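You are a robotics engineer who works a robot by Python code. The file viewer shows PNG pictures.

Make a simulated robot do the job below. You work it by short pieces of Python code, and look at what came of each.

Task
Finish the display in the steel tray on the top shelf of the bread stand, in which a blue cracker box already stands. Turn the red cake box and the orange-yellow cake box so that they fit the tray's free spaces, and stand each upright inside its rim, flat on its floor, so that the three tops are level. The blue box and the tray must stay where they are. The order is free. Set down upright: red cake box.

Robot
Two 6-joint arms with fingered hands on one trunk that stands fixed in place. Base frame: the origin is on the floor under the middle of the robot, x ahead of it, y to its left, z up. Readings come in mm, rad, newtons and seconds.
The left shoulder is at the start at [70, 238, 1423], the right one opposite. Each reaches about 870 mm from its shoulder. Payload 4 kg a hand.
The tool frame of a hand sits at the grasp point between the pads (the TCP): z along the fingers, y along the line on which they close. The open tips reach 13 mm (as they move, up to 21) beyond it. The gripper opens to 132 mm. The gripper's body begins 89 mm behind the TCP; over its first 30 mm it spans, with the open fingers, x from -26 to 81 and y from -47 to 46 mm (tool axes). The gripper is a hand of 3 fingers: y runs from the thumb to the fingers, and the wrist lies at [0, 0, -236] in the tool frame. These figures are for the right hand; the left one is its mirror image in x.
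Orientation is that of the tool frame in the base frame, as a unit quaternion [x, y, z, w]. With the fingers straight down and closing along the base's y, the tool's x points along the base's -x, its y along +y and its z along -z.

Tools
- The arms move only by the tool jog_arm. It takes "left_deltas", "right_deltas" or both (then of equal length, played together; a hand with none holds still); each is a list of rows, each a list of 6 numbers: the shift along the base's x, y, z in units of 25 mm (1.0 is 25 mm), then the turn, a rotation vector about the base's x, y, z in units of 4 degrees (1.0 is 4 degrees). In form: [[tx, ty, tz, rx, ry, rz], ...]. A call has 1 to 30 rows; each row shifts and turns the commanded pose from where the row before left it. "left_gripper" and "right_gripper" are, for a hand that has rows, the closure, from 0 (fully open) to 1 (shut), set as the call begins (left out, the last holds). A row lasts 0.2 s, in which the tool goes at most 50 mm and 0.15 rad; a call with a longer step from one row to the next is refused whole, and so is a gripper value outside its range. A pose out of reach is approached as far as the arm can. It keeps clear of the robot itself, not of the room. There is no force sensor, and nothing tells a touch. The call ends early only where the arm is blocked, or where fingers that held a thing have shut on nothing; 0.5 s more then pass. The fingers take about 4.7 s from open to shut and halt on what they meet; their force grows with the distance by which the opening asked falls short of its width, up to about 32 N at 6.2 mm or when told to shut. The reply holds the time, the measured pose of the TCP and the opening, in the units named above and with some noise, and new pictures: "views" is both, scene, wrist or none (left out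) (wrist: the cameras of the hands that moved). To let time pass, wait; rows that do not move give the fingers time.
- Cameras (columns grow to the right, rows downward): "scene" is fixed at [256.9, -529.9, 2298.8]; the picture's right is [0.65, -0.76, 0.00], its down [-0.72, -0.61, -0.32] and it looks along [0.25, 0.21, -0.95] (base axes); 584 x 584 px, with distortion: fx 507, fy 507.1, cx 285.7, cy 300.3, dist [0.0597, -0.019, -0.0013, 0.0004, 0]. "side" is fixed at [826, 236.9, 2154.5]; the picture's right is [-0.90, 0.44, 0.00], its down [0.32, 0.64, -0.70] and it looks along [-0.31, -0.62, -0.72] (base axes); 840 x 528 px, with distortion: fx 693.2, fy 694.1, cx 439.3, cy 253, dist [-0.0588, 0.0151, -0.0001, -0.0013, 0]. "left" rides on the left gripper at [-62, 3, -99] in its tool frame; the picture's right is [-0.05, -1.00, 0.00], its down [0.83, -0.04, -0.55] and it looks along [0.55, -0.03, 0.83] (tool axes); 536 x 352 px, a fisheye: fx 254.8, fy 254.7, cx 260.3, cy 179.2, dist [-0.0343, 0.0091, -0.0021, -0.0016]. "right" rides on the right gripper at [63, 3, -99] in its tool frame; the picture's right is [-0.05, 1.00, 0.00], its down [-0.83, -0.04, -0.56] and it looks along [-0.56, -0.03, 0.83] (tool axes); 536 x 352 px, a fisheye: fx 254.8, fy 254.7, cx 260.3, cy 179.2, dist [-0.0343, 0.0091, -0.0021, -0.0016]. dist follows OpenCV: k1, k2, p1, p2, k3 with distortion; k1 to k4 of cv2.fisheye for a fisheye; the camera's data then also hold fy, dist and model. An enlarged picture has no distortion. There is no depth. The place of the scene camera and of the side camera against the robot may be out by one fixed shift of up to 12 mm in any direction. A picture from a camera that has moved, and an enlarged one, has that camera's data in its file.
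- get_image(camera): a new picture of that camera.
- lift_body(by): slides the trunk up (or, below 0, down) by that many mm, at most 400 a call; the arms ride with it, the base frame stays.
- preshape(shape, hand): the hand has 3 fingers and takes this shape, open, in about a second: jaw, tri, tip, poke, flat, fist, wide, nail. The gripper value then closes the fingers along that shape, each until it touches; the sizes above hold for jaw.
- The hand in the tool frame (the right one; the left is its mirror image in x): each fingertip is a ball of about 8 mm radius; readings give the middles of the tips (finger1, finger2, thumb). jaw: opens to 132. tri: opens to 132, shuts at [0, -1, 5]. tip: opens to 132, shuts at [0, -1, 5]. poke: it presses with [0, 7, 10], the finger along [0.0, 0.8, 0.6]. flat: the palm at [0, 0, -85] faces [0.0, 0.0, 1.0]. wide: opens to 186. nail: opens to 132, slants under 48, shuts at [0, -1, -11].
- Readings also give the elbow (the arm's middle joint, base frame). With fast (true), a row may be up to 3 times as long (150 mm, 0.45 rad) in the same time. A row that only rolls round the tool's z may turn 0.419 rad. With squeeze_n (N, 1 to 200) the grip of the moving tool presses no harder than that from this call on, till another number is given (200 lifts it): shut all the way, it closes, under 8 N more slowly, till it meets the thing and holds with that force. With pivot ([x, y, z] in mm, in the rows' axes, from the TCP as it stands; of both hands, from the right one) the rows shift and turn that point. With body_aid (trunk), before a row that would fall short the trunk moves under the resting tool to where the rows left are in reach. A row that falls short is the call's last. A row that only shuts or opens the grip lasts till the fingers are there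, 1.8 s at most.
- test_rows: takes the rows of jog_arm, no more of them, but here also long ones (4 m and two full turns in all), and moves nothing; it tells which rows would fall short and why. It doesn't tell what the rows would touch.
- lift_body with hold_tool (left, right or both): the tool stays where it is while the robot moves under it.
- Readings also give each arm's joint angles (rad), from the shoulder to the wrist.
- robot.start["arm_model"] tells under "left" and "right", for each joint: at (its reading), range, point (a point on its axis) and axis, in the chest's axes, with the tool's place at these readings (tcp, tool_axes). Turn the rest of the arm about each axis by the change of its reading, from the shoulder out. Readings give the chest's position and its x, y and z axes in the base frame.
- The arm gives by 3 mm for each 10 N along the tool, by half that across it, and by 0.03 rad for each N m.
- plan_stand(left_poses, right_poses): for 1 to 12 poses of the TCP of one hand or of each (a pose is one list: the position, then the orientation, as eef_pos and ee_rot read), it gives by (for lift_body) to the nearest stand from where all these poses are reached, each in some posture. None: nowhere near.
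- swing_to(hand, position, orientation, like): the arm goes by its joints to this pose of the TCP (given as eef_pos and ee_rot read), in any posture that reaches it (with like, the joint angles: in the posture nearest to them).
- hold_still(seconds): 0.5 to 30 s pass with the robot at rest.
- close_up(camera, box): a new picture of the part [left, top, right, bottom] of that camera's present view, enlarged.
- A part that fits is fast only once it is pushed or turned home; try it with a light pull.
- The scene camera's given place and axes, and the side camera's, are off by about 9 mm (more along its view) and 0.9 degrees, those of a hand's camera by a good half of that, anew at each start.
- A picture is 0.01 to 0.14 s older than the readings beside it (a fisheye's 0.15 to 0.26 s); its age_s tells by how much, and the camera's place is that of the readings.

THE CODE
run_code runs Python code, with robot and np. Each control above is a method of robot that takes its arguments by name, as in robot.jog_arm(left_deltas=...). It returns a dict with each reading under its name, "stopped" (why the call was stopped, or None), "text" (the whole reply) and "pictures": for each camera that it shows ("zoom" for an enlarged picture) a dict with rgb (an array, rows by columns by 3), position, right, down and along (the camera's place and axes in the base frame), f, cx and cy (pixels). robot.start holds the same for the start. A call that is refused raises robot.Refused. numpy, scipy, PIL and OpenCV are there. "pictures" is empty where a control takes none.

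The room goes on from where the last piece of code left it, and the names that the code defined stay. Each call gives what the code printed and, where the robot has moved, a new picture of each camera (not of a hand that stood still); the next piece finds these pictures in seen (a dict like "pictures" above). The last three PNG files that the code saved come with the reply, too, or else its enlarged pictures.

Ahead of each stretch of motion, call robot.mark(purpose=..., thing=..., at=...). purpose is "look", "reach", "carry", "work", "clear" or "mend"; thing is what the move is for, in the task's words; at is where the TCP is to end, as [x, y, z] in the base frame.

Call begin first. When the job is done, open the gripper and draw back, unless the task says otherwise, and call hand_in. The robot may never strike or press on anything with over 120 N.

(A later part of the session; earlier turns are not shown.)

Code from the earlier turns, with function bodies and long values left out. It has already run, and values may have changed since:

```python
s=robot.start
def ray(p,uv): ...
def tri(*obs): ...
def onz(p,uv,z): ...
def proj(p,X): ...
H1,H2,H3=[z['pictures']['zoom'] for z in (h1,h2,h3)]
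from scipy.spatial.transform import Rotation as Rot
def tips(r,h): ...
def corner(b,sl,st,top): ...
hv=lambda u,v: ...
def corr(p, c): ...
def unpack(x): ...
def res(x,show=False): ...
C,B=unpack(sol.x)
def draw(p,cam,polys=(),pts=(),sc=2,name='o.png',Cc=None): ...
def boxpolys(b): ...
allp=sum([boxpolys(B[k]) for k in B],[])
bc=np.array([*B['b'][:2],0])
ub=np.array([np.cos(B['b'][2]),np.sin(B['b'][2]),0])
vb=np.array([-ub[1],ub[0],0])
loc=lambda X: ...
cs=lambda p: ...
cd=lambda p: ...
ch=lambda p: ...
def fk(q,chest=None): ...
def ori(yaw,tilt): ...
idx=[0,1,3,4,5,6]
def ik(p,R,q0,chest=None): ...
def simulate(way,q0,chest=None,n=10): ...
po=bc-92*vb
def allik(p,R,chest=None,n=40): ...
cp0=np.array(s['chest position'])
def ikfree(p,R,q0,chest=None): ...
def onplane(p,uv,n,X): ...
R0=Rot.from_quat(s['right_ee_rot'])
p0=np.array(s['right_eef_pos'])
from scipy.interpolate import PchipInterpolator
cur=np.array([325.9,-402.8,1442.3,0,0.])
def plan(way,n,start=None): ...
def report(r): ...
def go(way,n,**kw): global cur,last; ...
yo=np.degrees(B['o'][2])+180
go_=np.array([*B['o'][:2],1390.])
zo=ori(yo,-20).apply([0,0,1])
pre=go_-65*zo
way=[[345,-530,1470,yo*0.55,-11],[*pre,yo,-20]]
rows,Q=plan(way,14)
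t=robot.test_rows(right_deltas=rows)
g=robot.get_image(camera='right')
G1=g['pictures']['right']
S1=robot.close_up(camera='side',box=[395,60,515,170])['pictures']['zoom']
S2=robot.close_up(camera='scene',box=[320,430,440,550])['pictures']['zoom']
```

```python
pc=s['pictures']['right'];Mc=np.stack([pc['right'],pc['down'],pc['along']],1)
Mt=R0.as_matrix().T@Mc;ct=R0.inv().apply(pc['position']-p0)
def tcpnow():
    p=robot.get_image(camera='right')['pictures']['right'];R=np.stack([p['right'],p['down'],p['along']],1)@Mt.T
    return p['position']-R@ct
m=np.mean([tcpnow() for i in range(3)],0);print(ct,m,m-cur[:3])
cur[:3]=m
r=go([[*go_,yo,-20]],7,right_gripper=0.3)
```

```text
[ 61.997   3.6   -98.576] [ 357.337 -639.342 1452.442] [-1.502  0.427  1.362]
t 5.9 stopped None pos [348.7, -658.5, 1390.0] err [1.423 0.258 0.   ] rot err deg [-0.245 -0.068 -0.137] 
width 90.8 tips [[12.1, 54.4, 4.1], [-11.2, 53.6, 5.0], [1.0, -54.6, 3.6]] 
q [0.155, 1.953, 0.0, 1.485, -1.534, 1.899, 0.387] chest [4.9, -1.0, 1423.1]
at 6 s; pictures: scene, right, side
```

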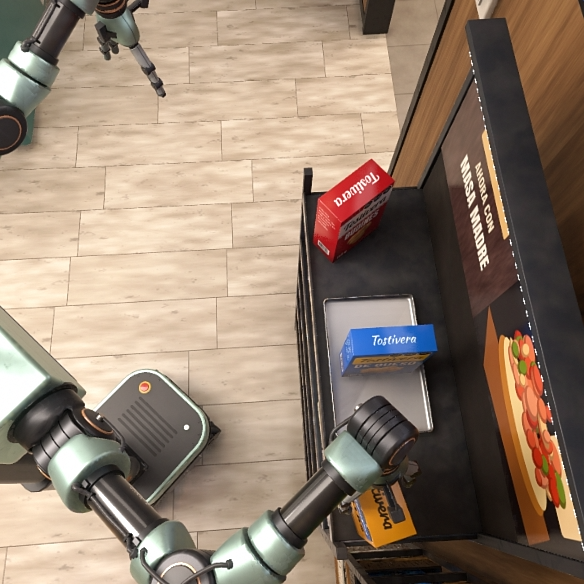

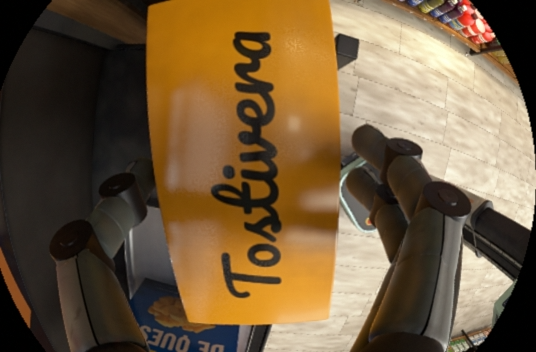

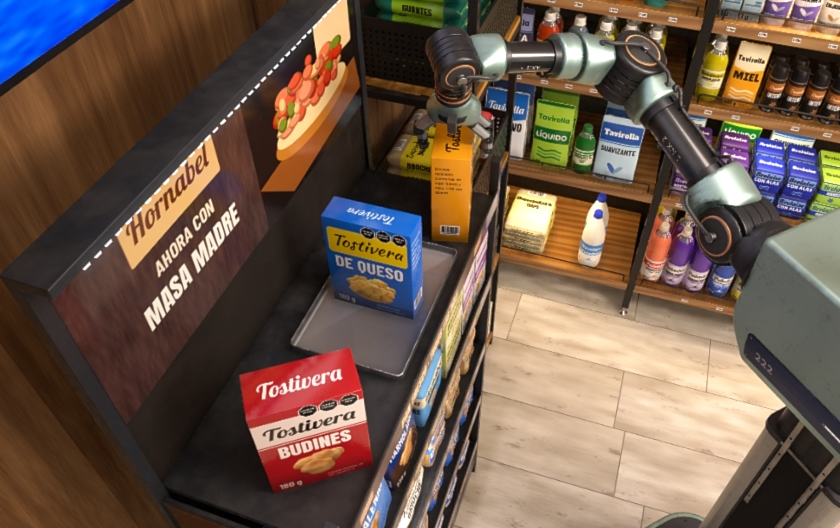

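```python
last=robot.jog_arm(right_deltas=[[0]*6],right_gripper=1.0,squeeze_n=20);report(last);rg=last
G2=robot.get_image(camera='right')['pictures']['right']
draw(G2,'hand',allp,tips(last,'right'),sc=3,name='o1.png')
S1=robot.close_up(camera='side',box=[395,80,515,250])['pictures']['zoom']
draw(S1,'side',boxpolys(B['o']),tips(last,'right'),sc=2,name='o2.png')
S2=robot.close_up(camera='scene',box=[320,430,440,550])['pictures']['zoom']
draw(S2,'scene',boxpolys(B['o']),tips(last,'right'),sc=1,name='o3.png')
```

```text
t 7.7 stopped None pos [348.5, -658.7, 1389.5] err [ 1.223  0.058 -0.5  ] rot err deg [ 0.017 -0.073 -0.217] 
width 62.6 tips [[11.9, 38.2, 5.1], [-12.7, 38.5, 4.8], [0.0, -42.0, 4.2]] 
q [0.159, 1.95, 0.0, 1.489, -1.536, 1.902, 0.387] chest [3.2, -1.7, 1424.0]
at 8 s; pictures: scene, right, side, o1.png, o2.png, o3.png
```

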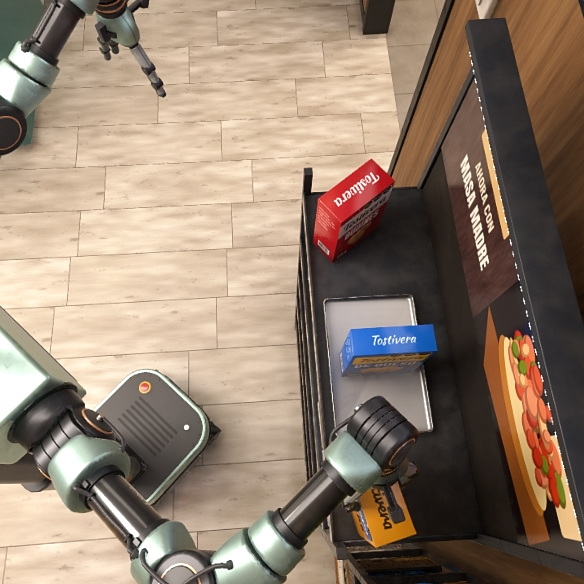

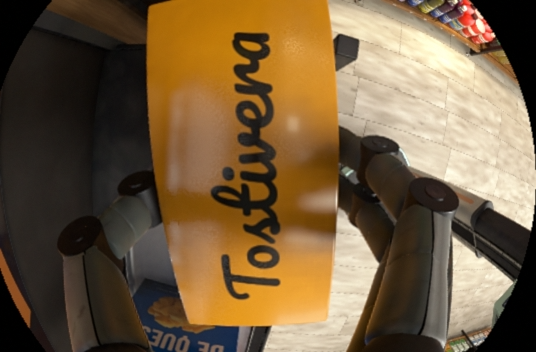

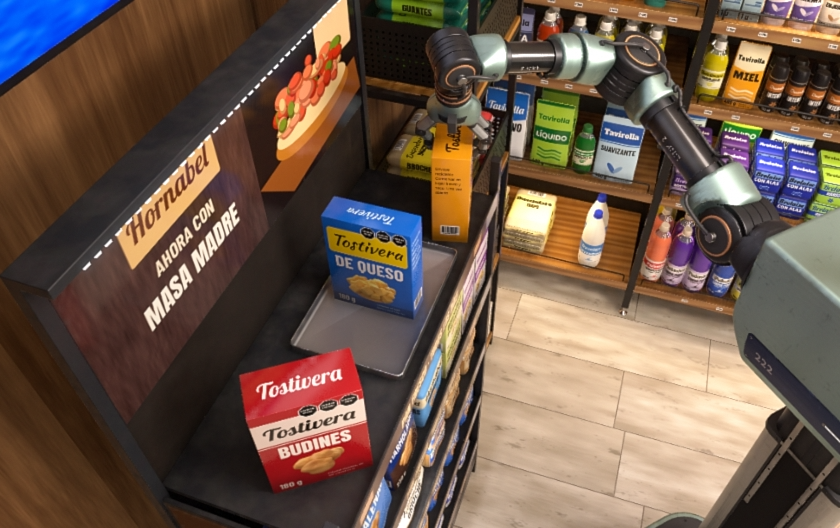

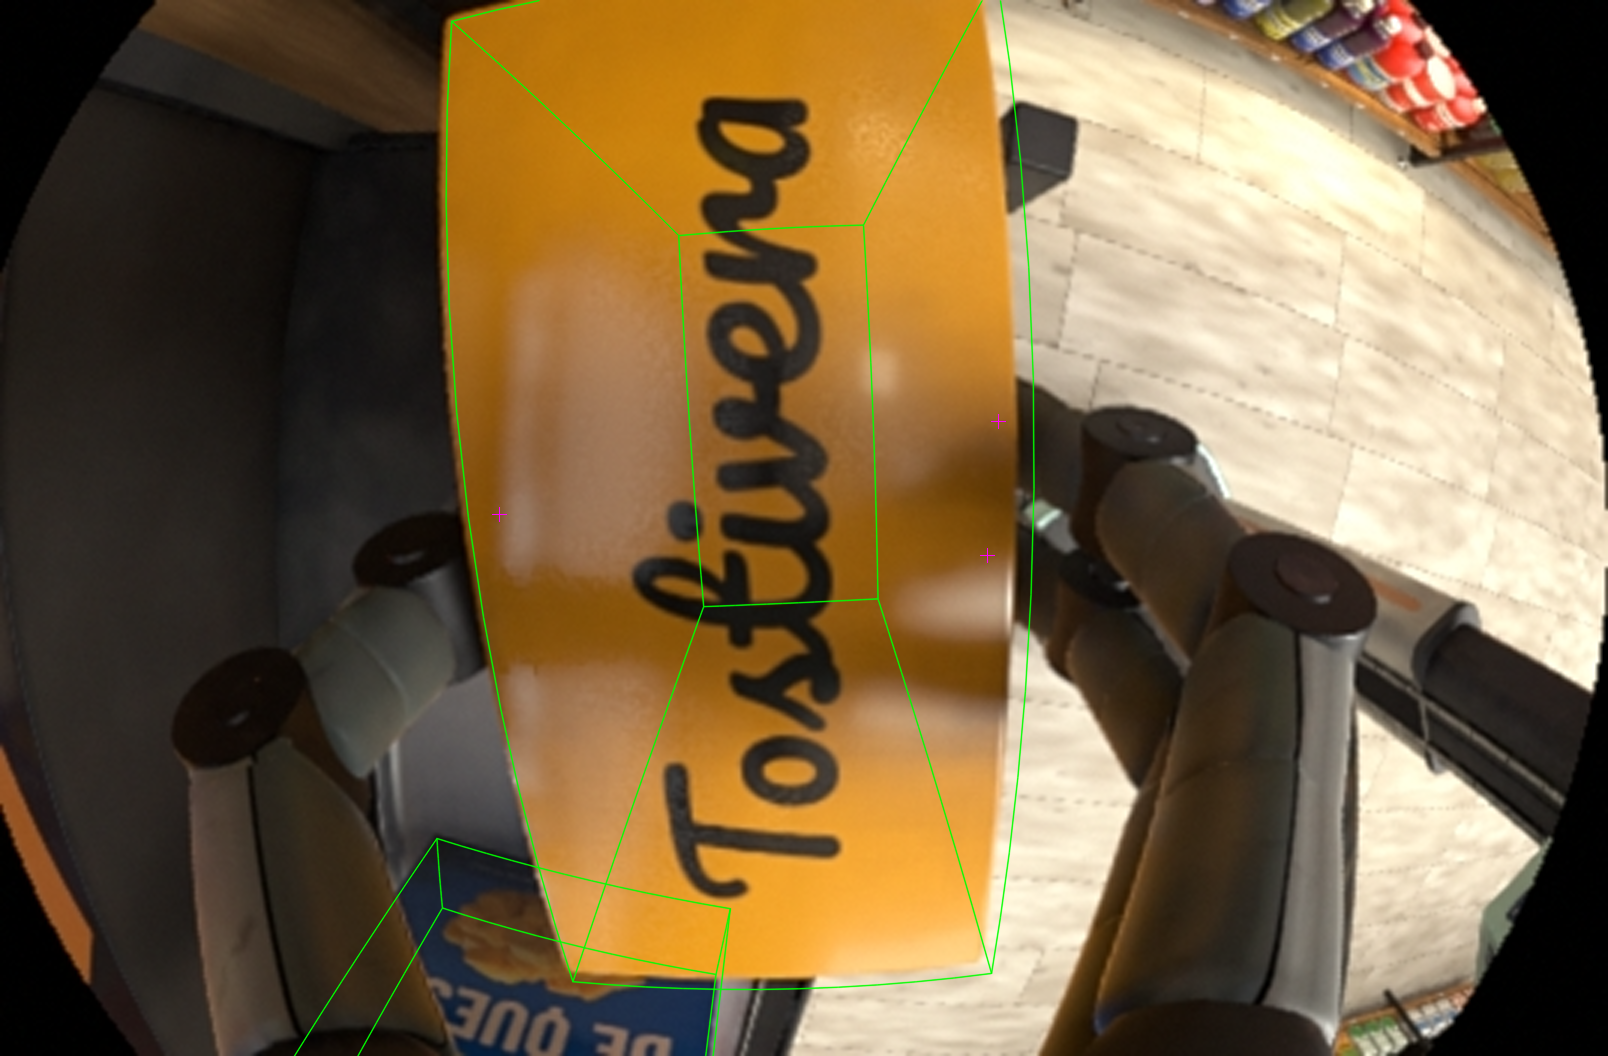

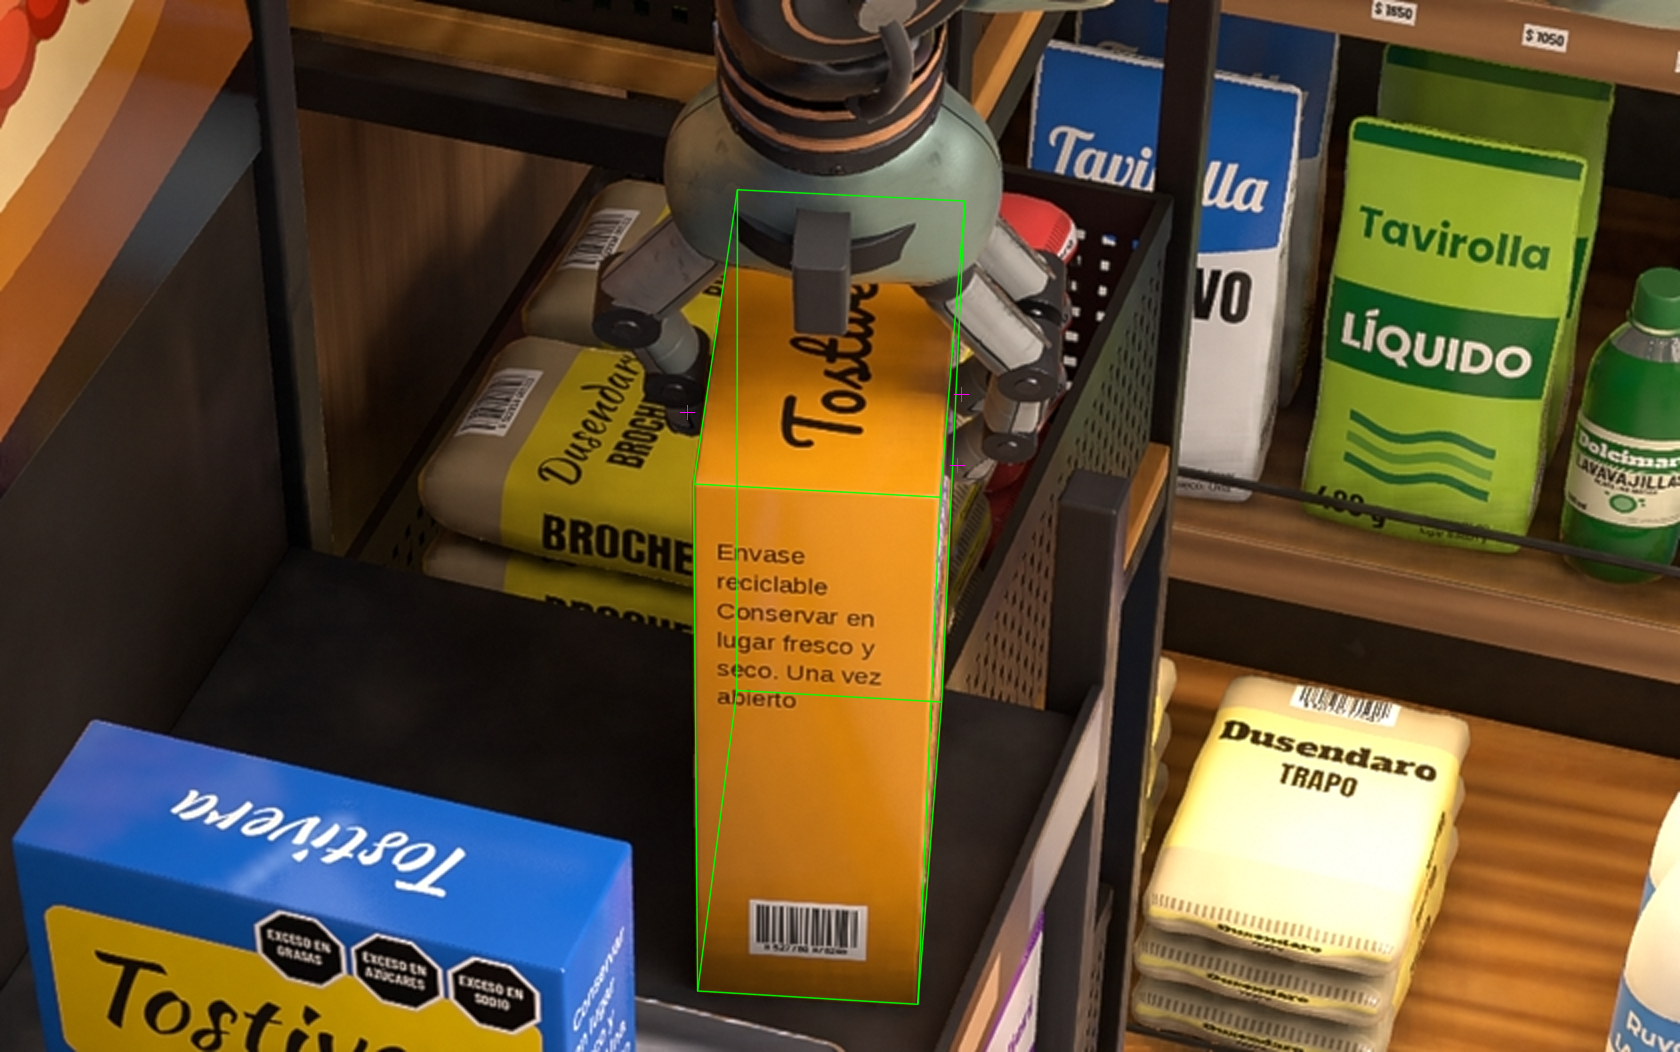

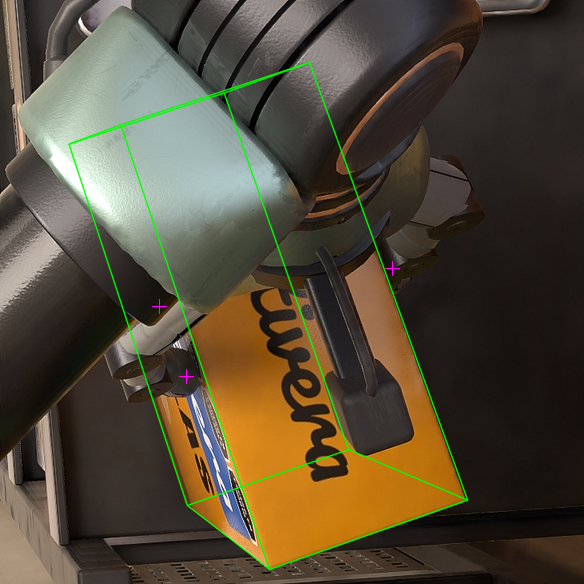

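```python
yb=np.degrees(B['b'][2])
cur[:3]=(np.array(rg['right_eef_pos'])+np.array(r['right_eef_pos']))/2
zg=cur[2]
po=bc-96*vb
mid=0.5*(cur[:3]+po)-8*vb
way=[[*(cur[:2]+0.02*(po[:2]-cur[:2])),zg+28,yo+0.5,-20],[*mid[:2],zg+45,(yo+yb+180)/2,-20],[*(po-4*vb)[:2],zg+38,yb+180-1,-20],[*po[:2],zg+18,yb+180,-20]]
rows,Q=plan(way,24);t=robot.test_rows(right_deltas=rows);print(t['text'])
for w in Q[::2]:
    cc=np.array([loc(corner([w[0],w[1],np.radians(w[3]),144,69,w[2]-zg+1217.7,198],a,b,0)) for a in (1,-1) for b in (1,-1)]);print(cc.min(0).round(),cc.max(0).round())
if t['text'].startswith('every row'):
    robot.mark(purpose='carry',thing='orange-yellow cake box',at=[po[0],po[1],zg+3])
    r=go(way,24)
```

```text
every row is in reach
right fingertips at the last pose, as now bent (base frame): [[478.0, -625.0, 1407.0], [461.0, -610.0, 1398.0], [526.0, -560.0, 1403.0]]
[-106. -328. 1218.] [  -4. -172. 1218.]
[-106. -328. 1228.] [  -4. -171. 1228.]
[-105. -326. 1243.] [  -3. -169. 1243.]
[-105. -321. 1250.] [   1. -163. 1250.]
[-108. -307. 1257.] [  15. -148. 1257.]
[-109. -283. 1261.] [  34. -127. 1261.]
[-106. -254. 1263.] [  50. -110. 1263.]
[ -99. -220. 1262.] [  61.  -94. 1262.]
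[ -87. -181. 1261.] [  69.  -80. 1261.]
[ -77. -150. 1259.] [  72.  -70. 1259.]
[ -73. -136. 1256.] [  73.  -64. 1256.]
[ -72. -132. 1245.] [  72.  -62. 1245.]
[ -72. -130. 1236.] [  72.  -61. 1236.]
t 13.0 stopped None pos [495.1, -590.1, 1407.1] err [-1.28  -1.082 -0.65 ] rot err deg [-0.006  0.037 -0.196] 
width 62.4 tips [[11.9, 38.2, 5.1], [-11.9, 38.5, 5.1], [0.0, -42.0, 4.2]] 
q [-0.103, 2.267, 0.0, 1.473, -1.107, 1.267, -0.813] chest [3.5, -1.5, 1424.0]
at 13 s; pictures: scene, right, side
```

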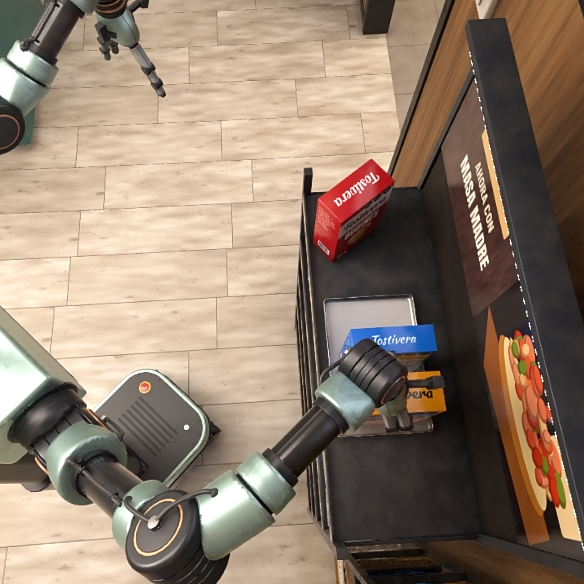

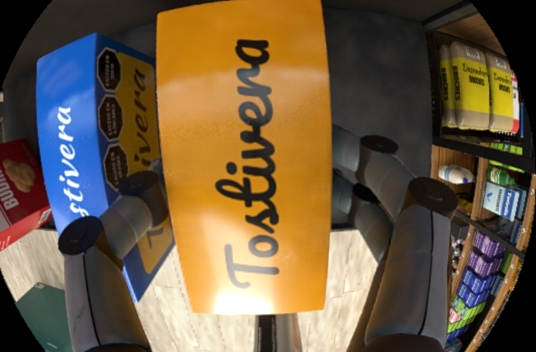

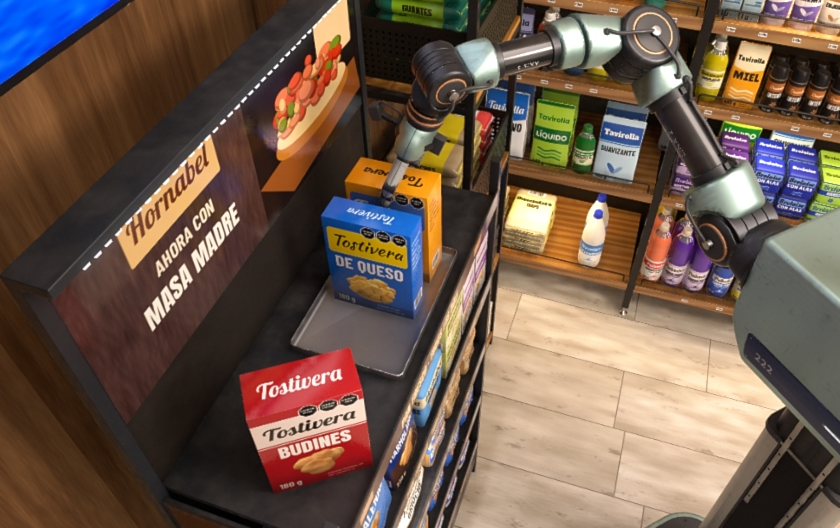

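```python
G3=robot.get_image(camera='right')['pictures']['right']
bo=[*(bc-96*vb)[:2],B['b'][2],144,68.7,1221.7,198.2]
trayp=[[bc+a*99.5*ub+b*149.5*vb+[0,0,1232] for a,b in ((1,1),(1,-1),(-1,-1),(-1,1),(1,1))]]
draw(G3,'hand',boxpolys(bo)+boxpolys(B['b']),tips(last,'right'),sc=3,name='o1.png')
S1=robot.close_up(camera='side',box=[320,140,470,300])['pictures']['zoom']
draw(S1,'side',boxpolys(bo)+boxpolys(B['b'])+trayp,tips(last,'right'),sc=2,name='o2.png')
z=robot.close_up(camera='scene',box=[325,320,455,450]);S2=z['pictures']['zoom'];print(z['text'])
draw(S2,'scene',boxpolys(bo)+boxpolys(B['b'])+trayp,tips(last,'right'),sc=2,name='o3.png')
```

```text
4.51 times; it has an f, cx and cy of its own
at 13 s; pictures: o1.png, o2.png, o3.png
```

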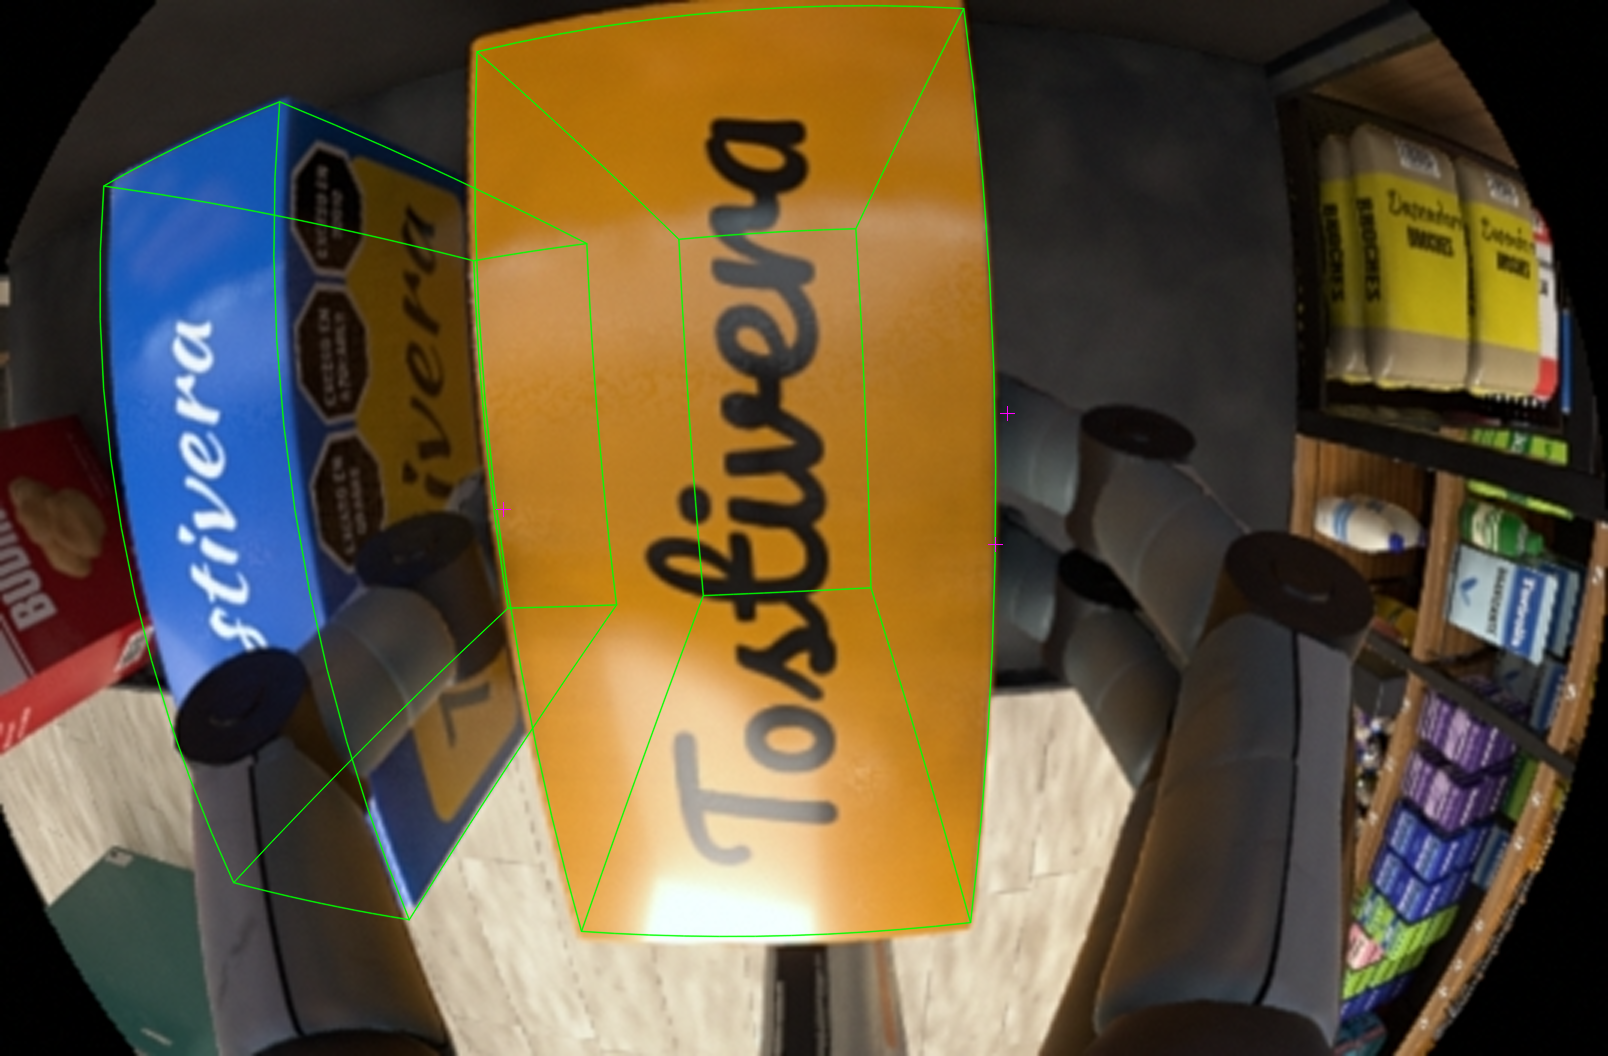

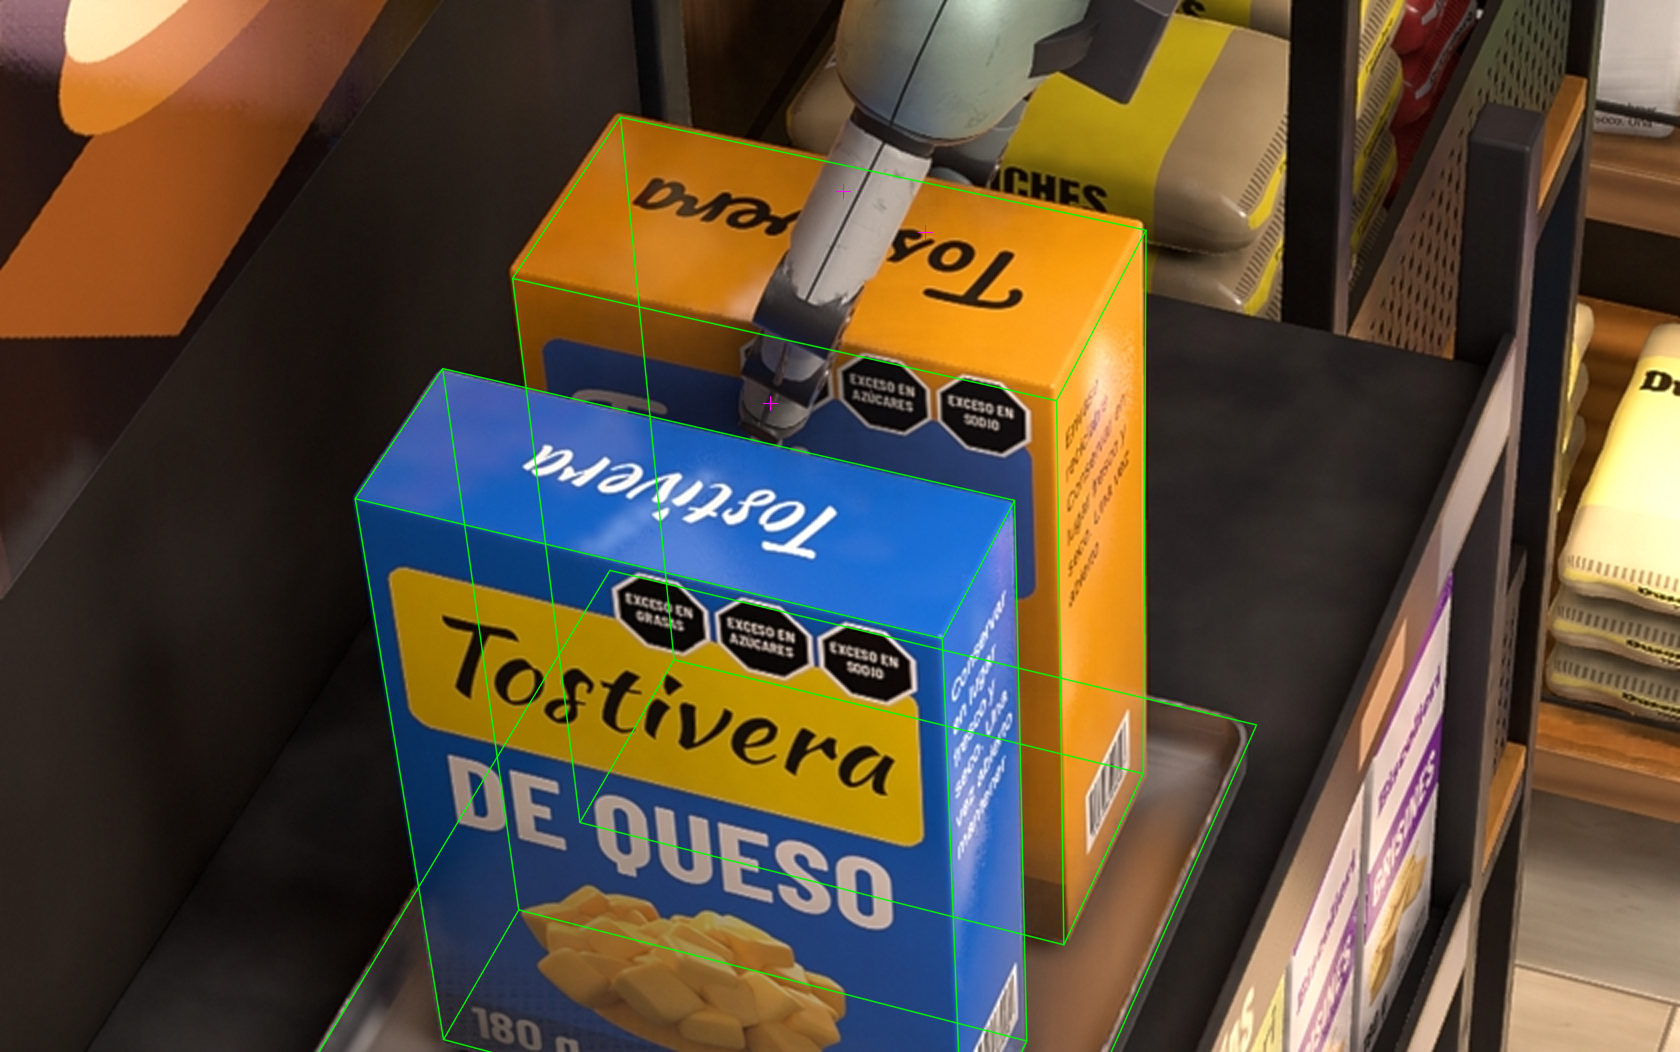

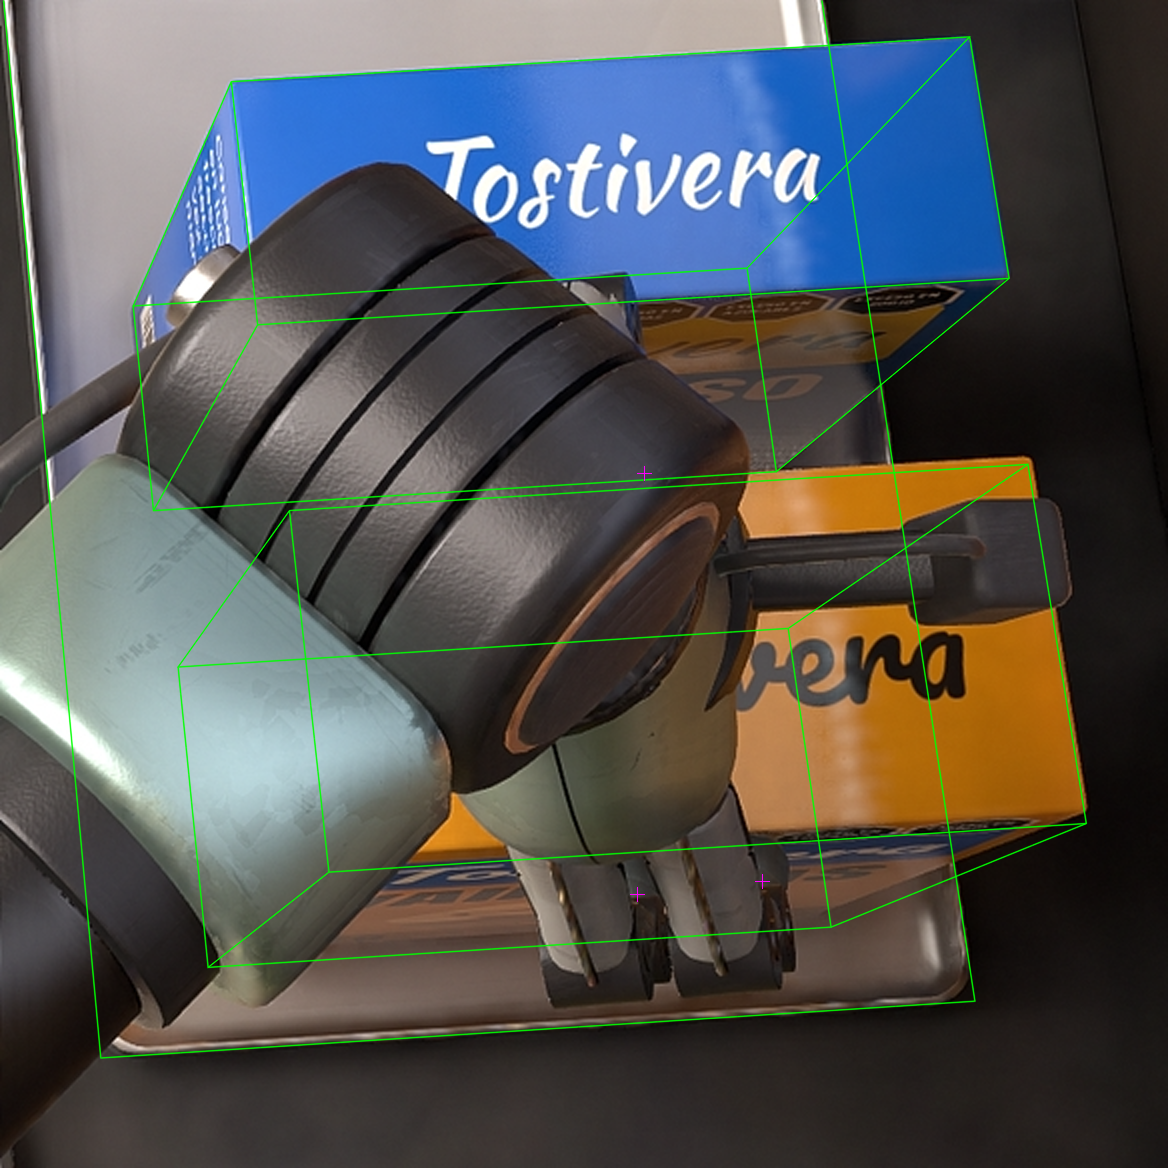

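```python
robot.mark(purpose='carry',thing='orange-yellow cake box',at=[cur[0],cur[1],cur[2]-5])
r=go([[cur[0],cur[1],cur[2]-5,cur[3],cur[4]]],3)
G4=robot.get_image(camera='right')['pictures']['right']
draw(G4,'hand',boxpolys(bo)+boxpolys(B['b']),tips(last,'right'),sc=3,name='o1.png')
S1=robot.close_up(camera='side',box=[320,140,470,300])['pictures']['zoom']
draw(S1,'side',boxpolys(bo)+trayp,tips(last,'right'),sc=2,name='o2.png')
```

```text
t 13.8 stopped None pos [495.7, -589.1, 1403.7] err [-0.68  -0.082  0.95 ] rot err deg [-0.006  0.037 -0.196] 
width 62.4 tips [[11.9, 38.2, 5.1], [-11.9, 38.5, 5.1], [0.0, -42.0, 4.2]] 
q [-0.096, 2.255, 0.0, 1.485, -1.122, 1.267, -0.805] chest [3.7, -1.5, 1424.0]
at 14 s; pictures: scene, right, side, o1.png, o2.png
```

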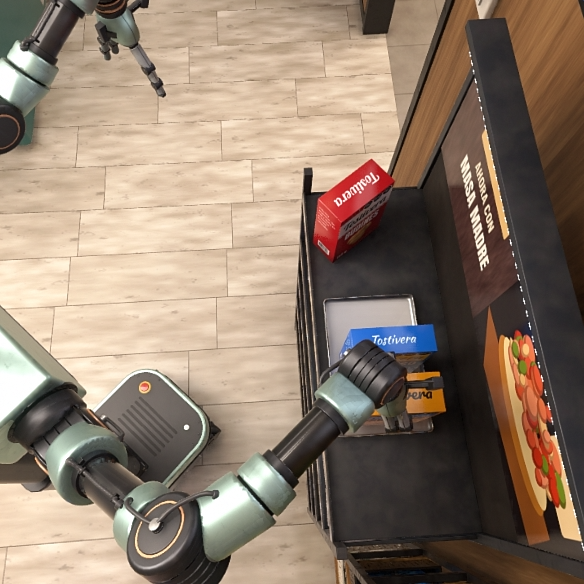

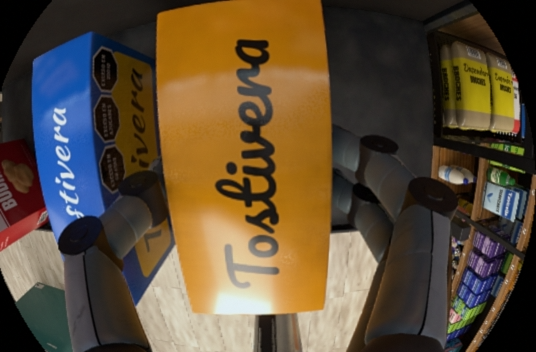

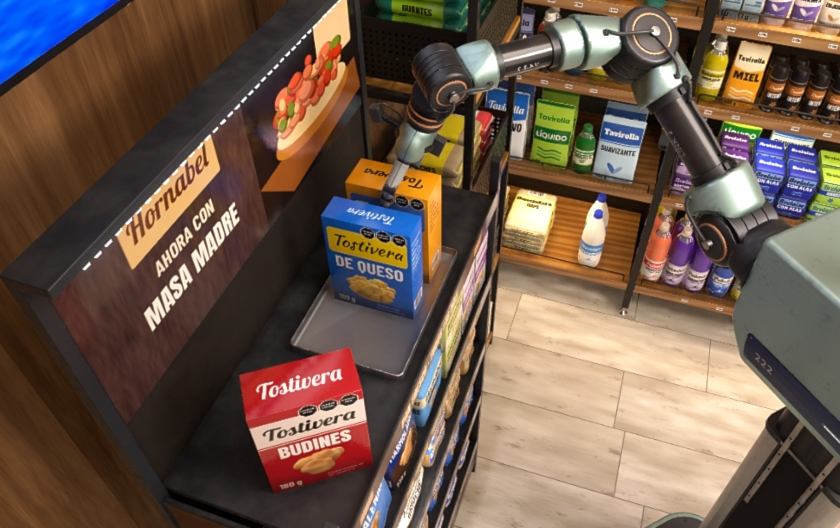

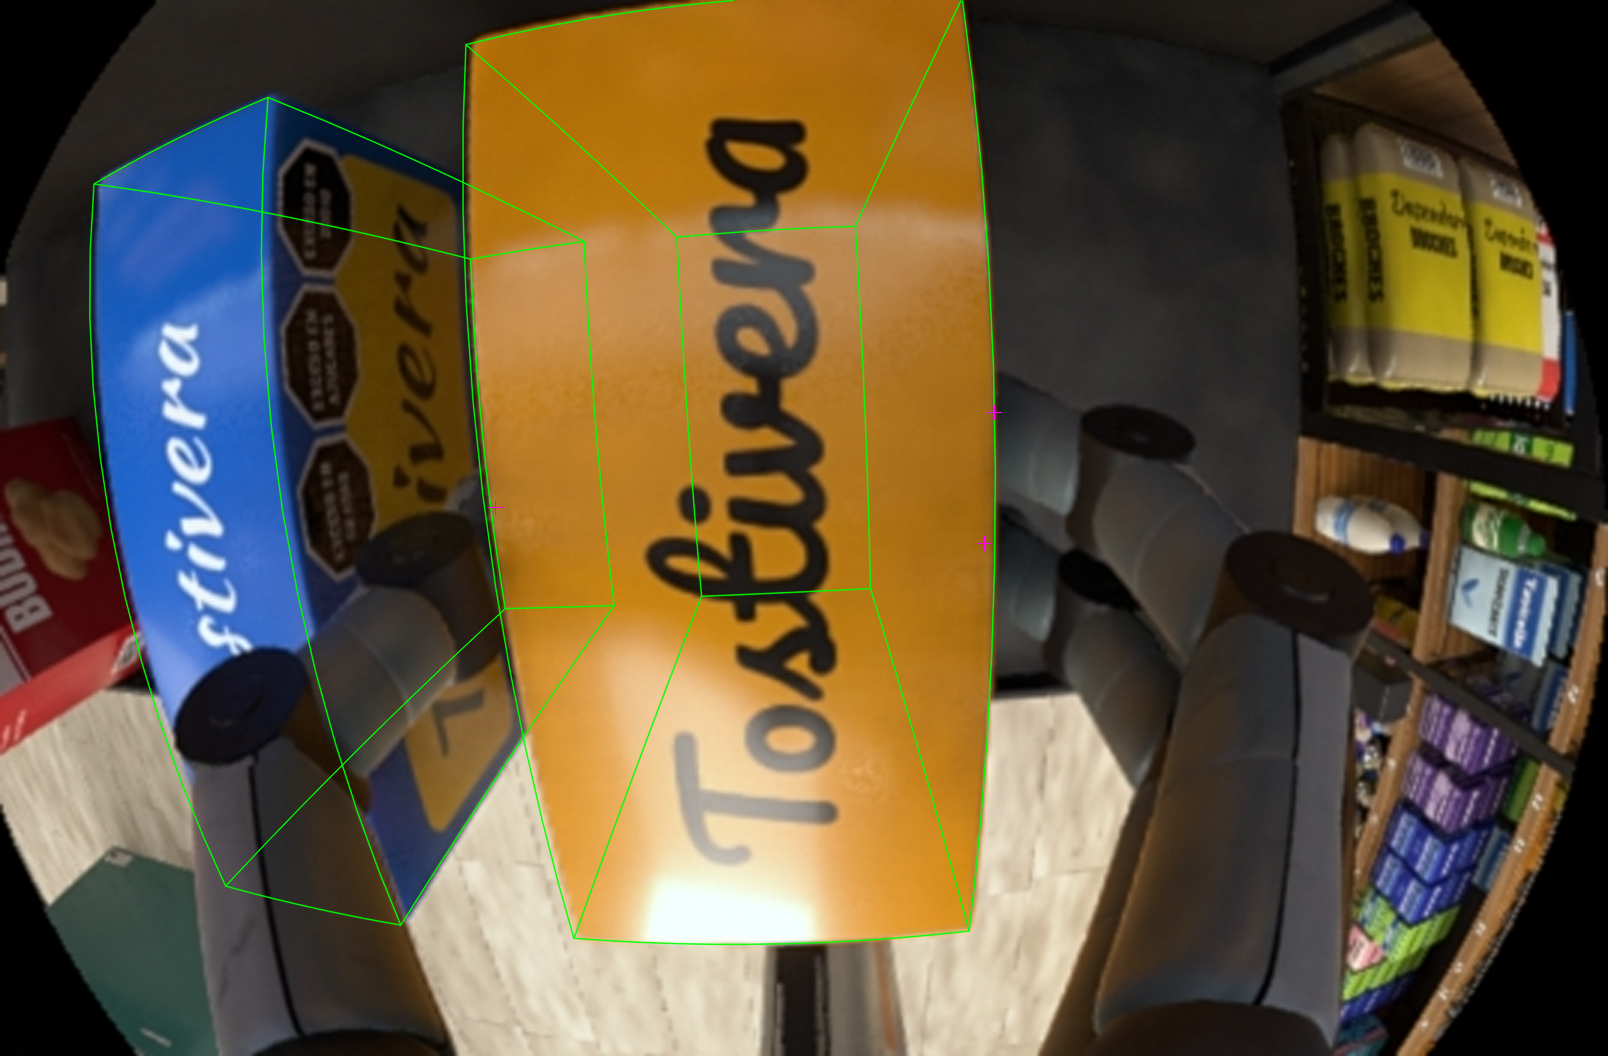

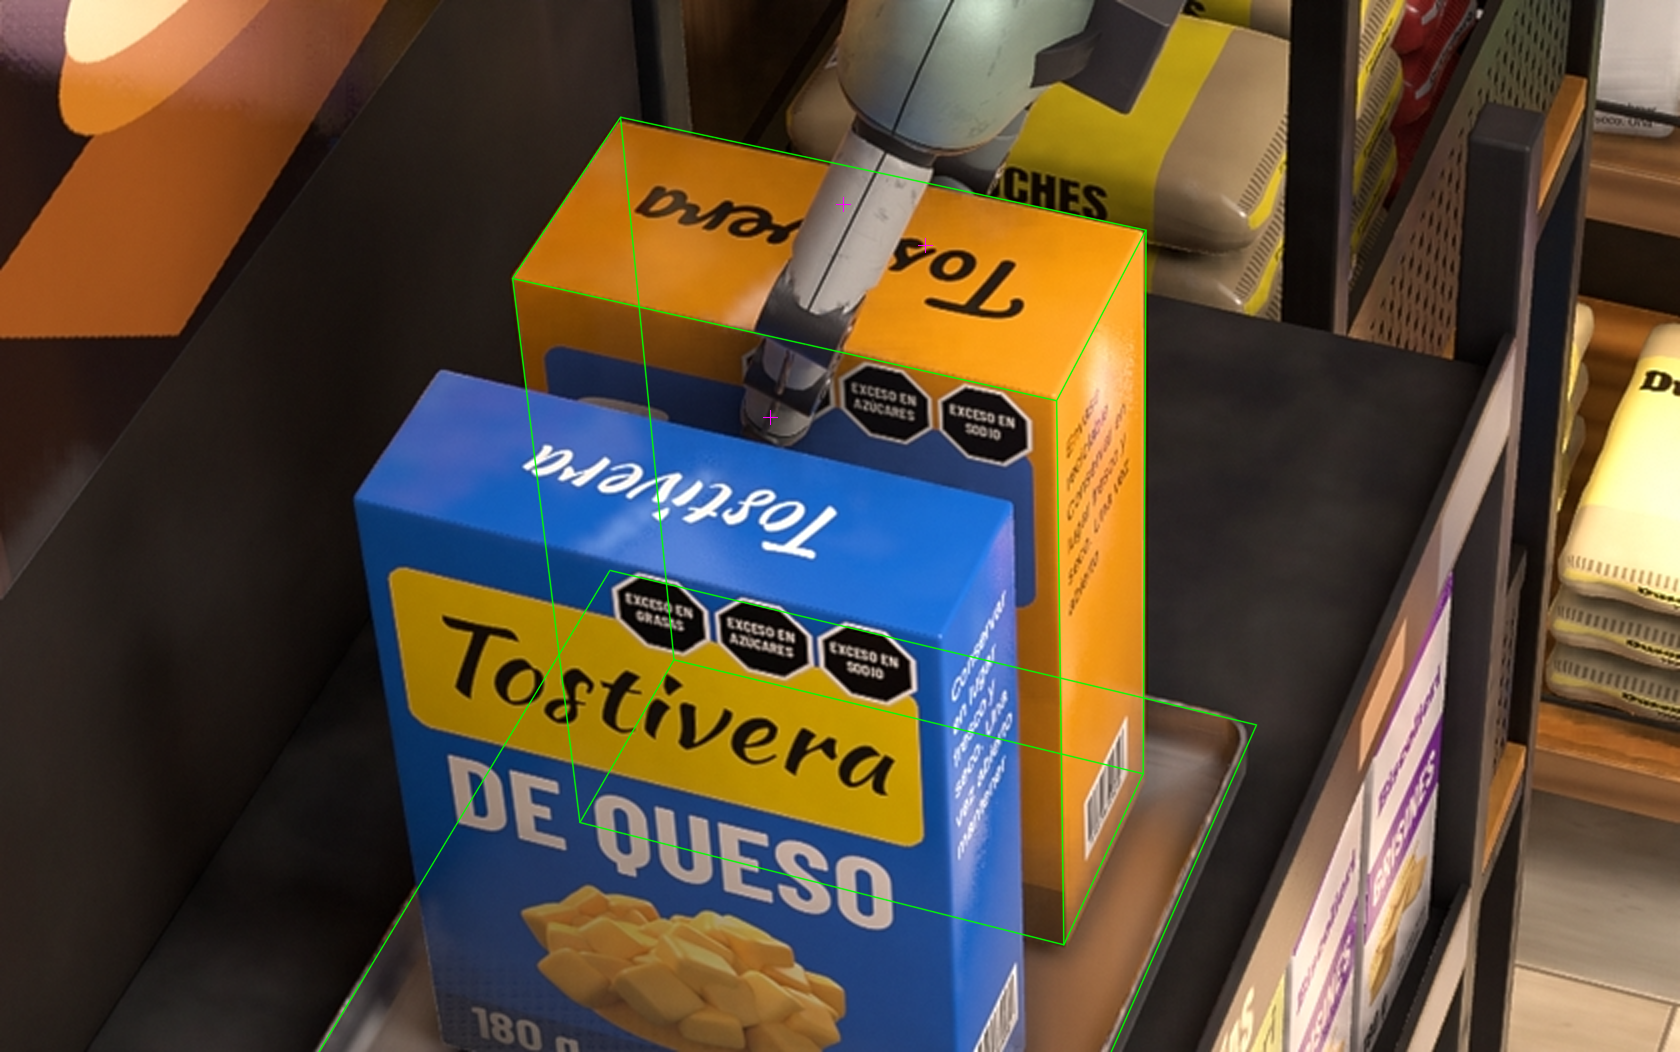

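```python
def boxdist(X,b):
    x,y,yaw,L,T,z0,H=b;u=np.array([np.cos(yaw),np.sin(yaw),0]);v=np.array([-u[1],u[0],0])
    D=X-np.array([x,y,z0+H/2]);d=np.abs(np.stack([D@u,D@v,D[:,2]],1))-[L/2,T/2,H/2]
    return np.linalg.norm(np.maximum(d,0),axis=1)+np.minimum(d.max(1),0)
def lb(u0,u1,v0,v1,z0,z1):
    c=bc+ub*(u0+u1)/2+vb*(v0+v1)/2;return [c[0],c[1],B['b'][2],u1-u0,v1-v0,z0,z1-z0]
OB={'red':B['r'],'blue':B['b'],'orange':bo,'shelf':lb(-130,170,-360,450,0,1255),'sign':lb(115,400,-360,450,0,1690),'rack':lb(-130,200,-900,-350,0,2100),'post':lb(-130,-100,400,450,0,1310)}
def spheres(q):
    P_,R_,pts=fk(q);X=[];rad=[]
    for t,r_ in [([12,55,5],10),([-12,55,5],10),([0,-55,5],10),([12,60,-20],13),([-12,60,-20],13),([0,-58,-20],13),([12,62,-50],14),([-12,62,-50],14),([0,-62,-50],14),([0,0,-130],48),([66,3,-103],22),([-45,0,-135],25),([0,0,-180],42),([0,0,-236],60)]:
        X.append(P_+R_@t);rad.append(r_)
    for t in np.linspace(0,1,7):X.append(pts[3]*(1-t)+pts[5]*t);rad.append(60)
    return np.array(X),np.array(rad)
def chk(q0,q1,verbose=False):
    best=(1e9,);Pa,Pb=fk(q0)[0],fk(q1)[0];dev=0;zmin=1e9;ln=0;pp=Pa
    for t in np.linspace(0,1,21):
        q=q0*(1-t)+q1*t;X,rad=spheres(q);P_=fk(q)[0];ln+=np.linalg.norm(P_-pp);pp=P_
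        dd=Pb-Pa;s_=np.clip((P_-Pa)@dd/(dd@dd),0,1);dev=max(dev,np.linalg.norm(P_-Pa-s_*dd));zmin=min(zmin,P_[2])
        m=min(((boxdist(X,b)-rad).min(),k,round(t,2)) for k,b in OB.items());best=min(best,m)
        if verbose:print(round(t,2),P_.round(),fk(q)[1][:,2].round(2),fk(q)[2][5].round(),round(m[0]),m[1])
    return 'clear %.0f %s t=%s dev %.0f sink %.0f len %.0f'%(*best,dev,min(Pa[2],Pb[2])-zmin,ln)
yr=np.degrees(B['r'][2]);ur=np.array([np.cos(B['r'][2]),np.sin(B['r'][2]),0]);rc=np.array([*B['r'][:2],0])
qn=np.array(last['right_joint angles'])
for A in ([475,-568,1480,135,-20],[440,-500,1500,135,-20],[440,-450,1500,135,-35],[430,-400,1500,150,-35],[480,-400,1520,160,-50],[380,-400,1500,150,-30]):
    qa,e=ik(np.array(A[:3],float),ori(*A[3:]),qn);print(A,qa.round(2),round(e,1))
    for back,z,tl_ in ((90,1460,55),(130,1470,60),(170,1480,70)):
        pb=rc-back*ur+[0,0,z];qb,e=ik(pb,ori(yr,tl_),[1.1,0.04,0,1.5,-0.1,-1.7,-1.5]);print('    ',back,z,tl_,qb.round(2),round(e,1),chk(qa,qb))
```

```text
[475, -568, 1480, 135, -20] [-0.03  2.39  0.    1.41 -0.98  1.38 -0.88] 0.0
     90 1460 55 [ 1.08  0.    0.    1.79 -0.13 -1.91 -1.53] 0.0 clear -39 sign t=0.6 dev 202 sink 3 len 738
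     130 1470 60 [ 1.01 -0.03  0.    1.99 -0.17 -1.96 -1.56] 0.0 clear 0 sign t=0.6 dev 187 sink 3 len 677
     170 1480 70 [ 0.89 -0.1   0.    2.23 -0.25 -1.89 -1.63] 0.0 clear -11 blue t=0.2 dev 163 sink 28 len 601
[440, -500, 1500, 135, -20] [ 0.13  2.47  0.    1.64 -0.93  1.41 -0.73] 0.0
     90 1460 55 [ 1.08  0.    0.    1.79 -0.13 -1.91 -1.53] 0.0 clear -4 sign t=0.7 dev 246 sink 0 len 841
     130 1470 60 [ 1.01 -0.03  0.    1.99 -0.17 -1.96 -1.56] 0.0 clear 36 orange t=0.1 dev 227 sink 0 len 774
     170 1480 70 [ 0.89 -0.1   0.    2.23 -0.25 -1.89 -1.63] 0.0 clear 19 blue t=0.15 dev 195 sink 0 len 681
[440, -450, 1500, 135, -35] [ 0.27  2.57  0.    1.98 -1.1   1.18 -0.44] 3.9
     90 1460 55 [ 1.08  0.    0.    1.79 -0.13 -1.91 -1.53] 0.0 clear 31 sign t=0.75 dev 281 sink 0 len 996
     130 1470 60 [ 1.01 -0.03  0.    1.99 -0.17 -1.96 -1.56] 0.0 clear 53 red t=0.95 dev 264 sink 0 len 928
     170 1480 70 [ 0.89 -0.1   0.    2.23 -0.25 -1.89 -1.63] 0.0 clear 57 blue t=0.1 dev 235 sink 0 len 829
[430, -400, 1500, 150, -35] [ 0.38  2.57  0.    2.09 -1.    1.08 -0.65] 6.9
     90 1460 55 [ 1.08  0.    0.    1.79 -0.13 -1.91 -1.53] 0.0 clear 33 red t=1.0 dev 310 sink 0 len 1042
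     130 1470 60 [ 1.01 -0.03  0.    1.99 -0.17 -1.96 -1.56] 0.0 clear 57 red t=0.95 dev 289 sink 0 len 965
     170 1480 70 [ 0.89 -0.1   0.    2.23 -0.25 -1.89 -1.63] 0.0 clear 78 shelf t=0.65 dev 258 sink 0 len 854
[480, -400, 1520, 160, -50] [ 0.37  2.53  0.    2.14 -1.25  0.84 -0.61] 0.0
     90 1460 55 [ 1.08  0.    0.    1.79 -0.13 -1.91 -1.53] 0.0 clear 33 red t=1.0 dev 288 sink 0 len 1047
     130 1470 60 [ 1.01 -0.03  0.    1.99 -0.17 -1.96 -1.56] 0.0 clear 56 red t=0.95 dev 268 sink 0 len 973
     170 1480 70 [ 0.89 -0.1   0.    2.23 -0.25 -1.89 -1.63] 0.0 clear 79 shelf t=0.65 dev 242 sink 0 len 863
[380, -400, 1500, 150, -30] [ 0.49  2.53  0.    2.12 -0.92  1.25 -0.69] 0.0
     90 1460 55 [ 1.08  0.    0.    1.79 -0.13 -1.91 -1.53] 0.0 clear 33 red t=1.0 dev 330 sink 0 len 1076
     130 1470 60 [ 1.01 -0.03  0.    1.99 -0.17 -1.96 -1.56] 0.0 clear 62 red t=0.95 dev 307 sink 0 len 1003
     170 1480 70 [ 0.89 -0.1   0.    2.23 -0.25 -1.89 -1.63] 0.0 clear 76 shelf t=0.65 dev 274 sink 0 len 897
at 14 s; pictures: none, as the robot has not moved
```

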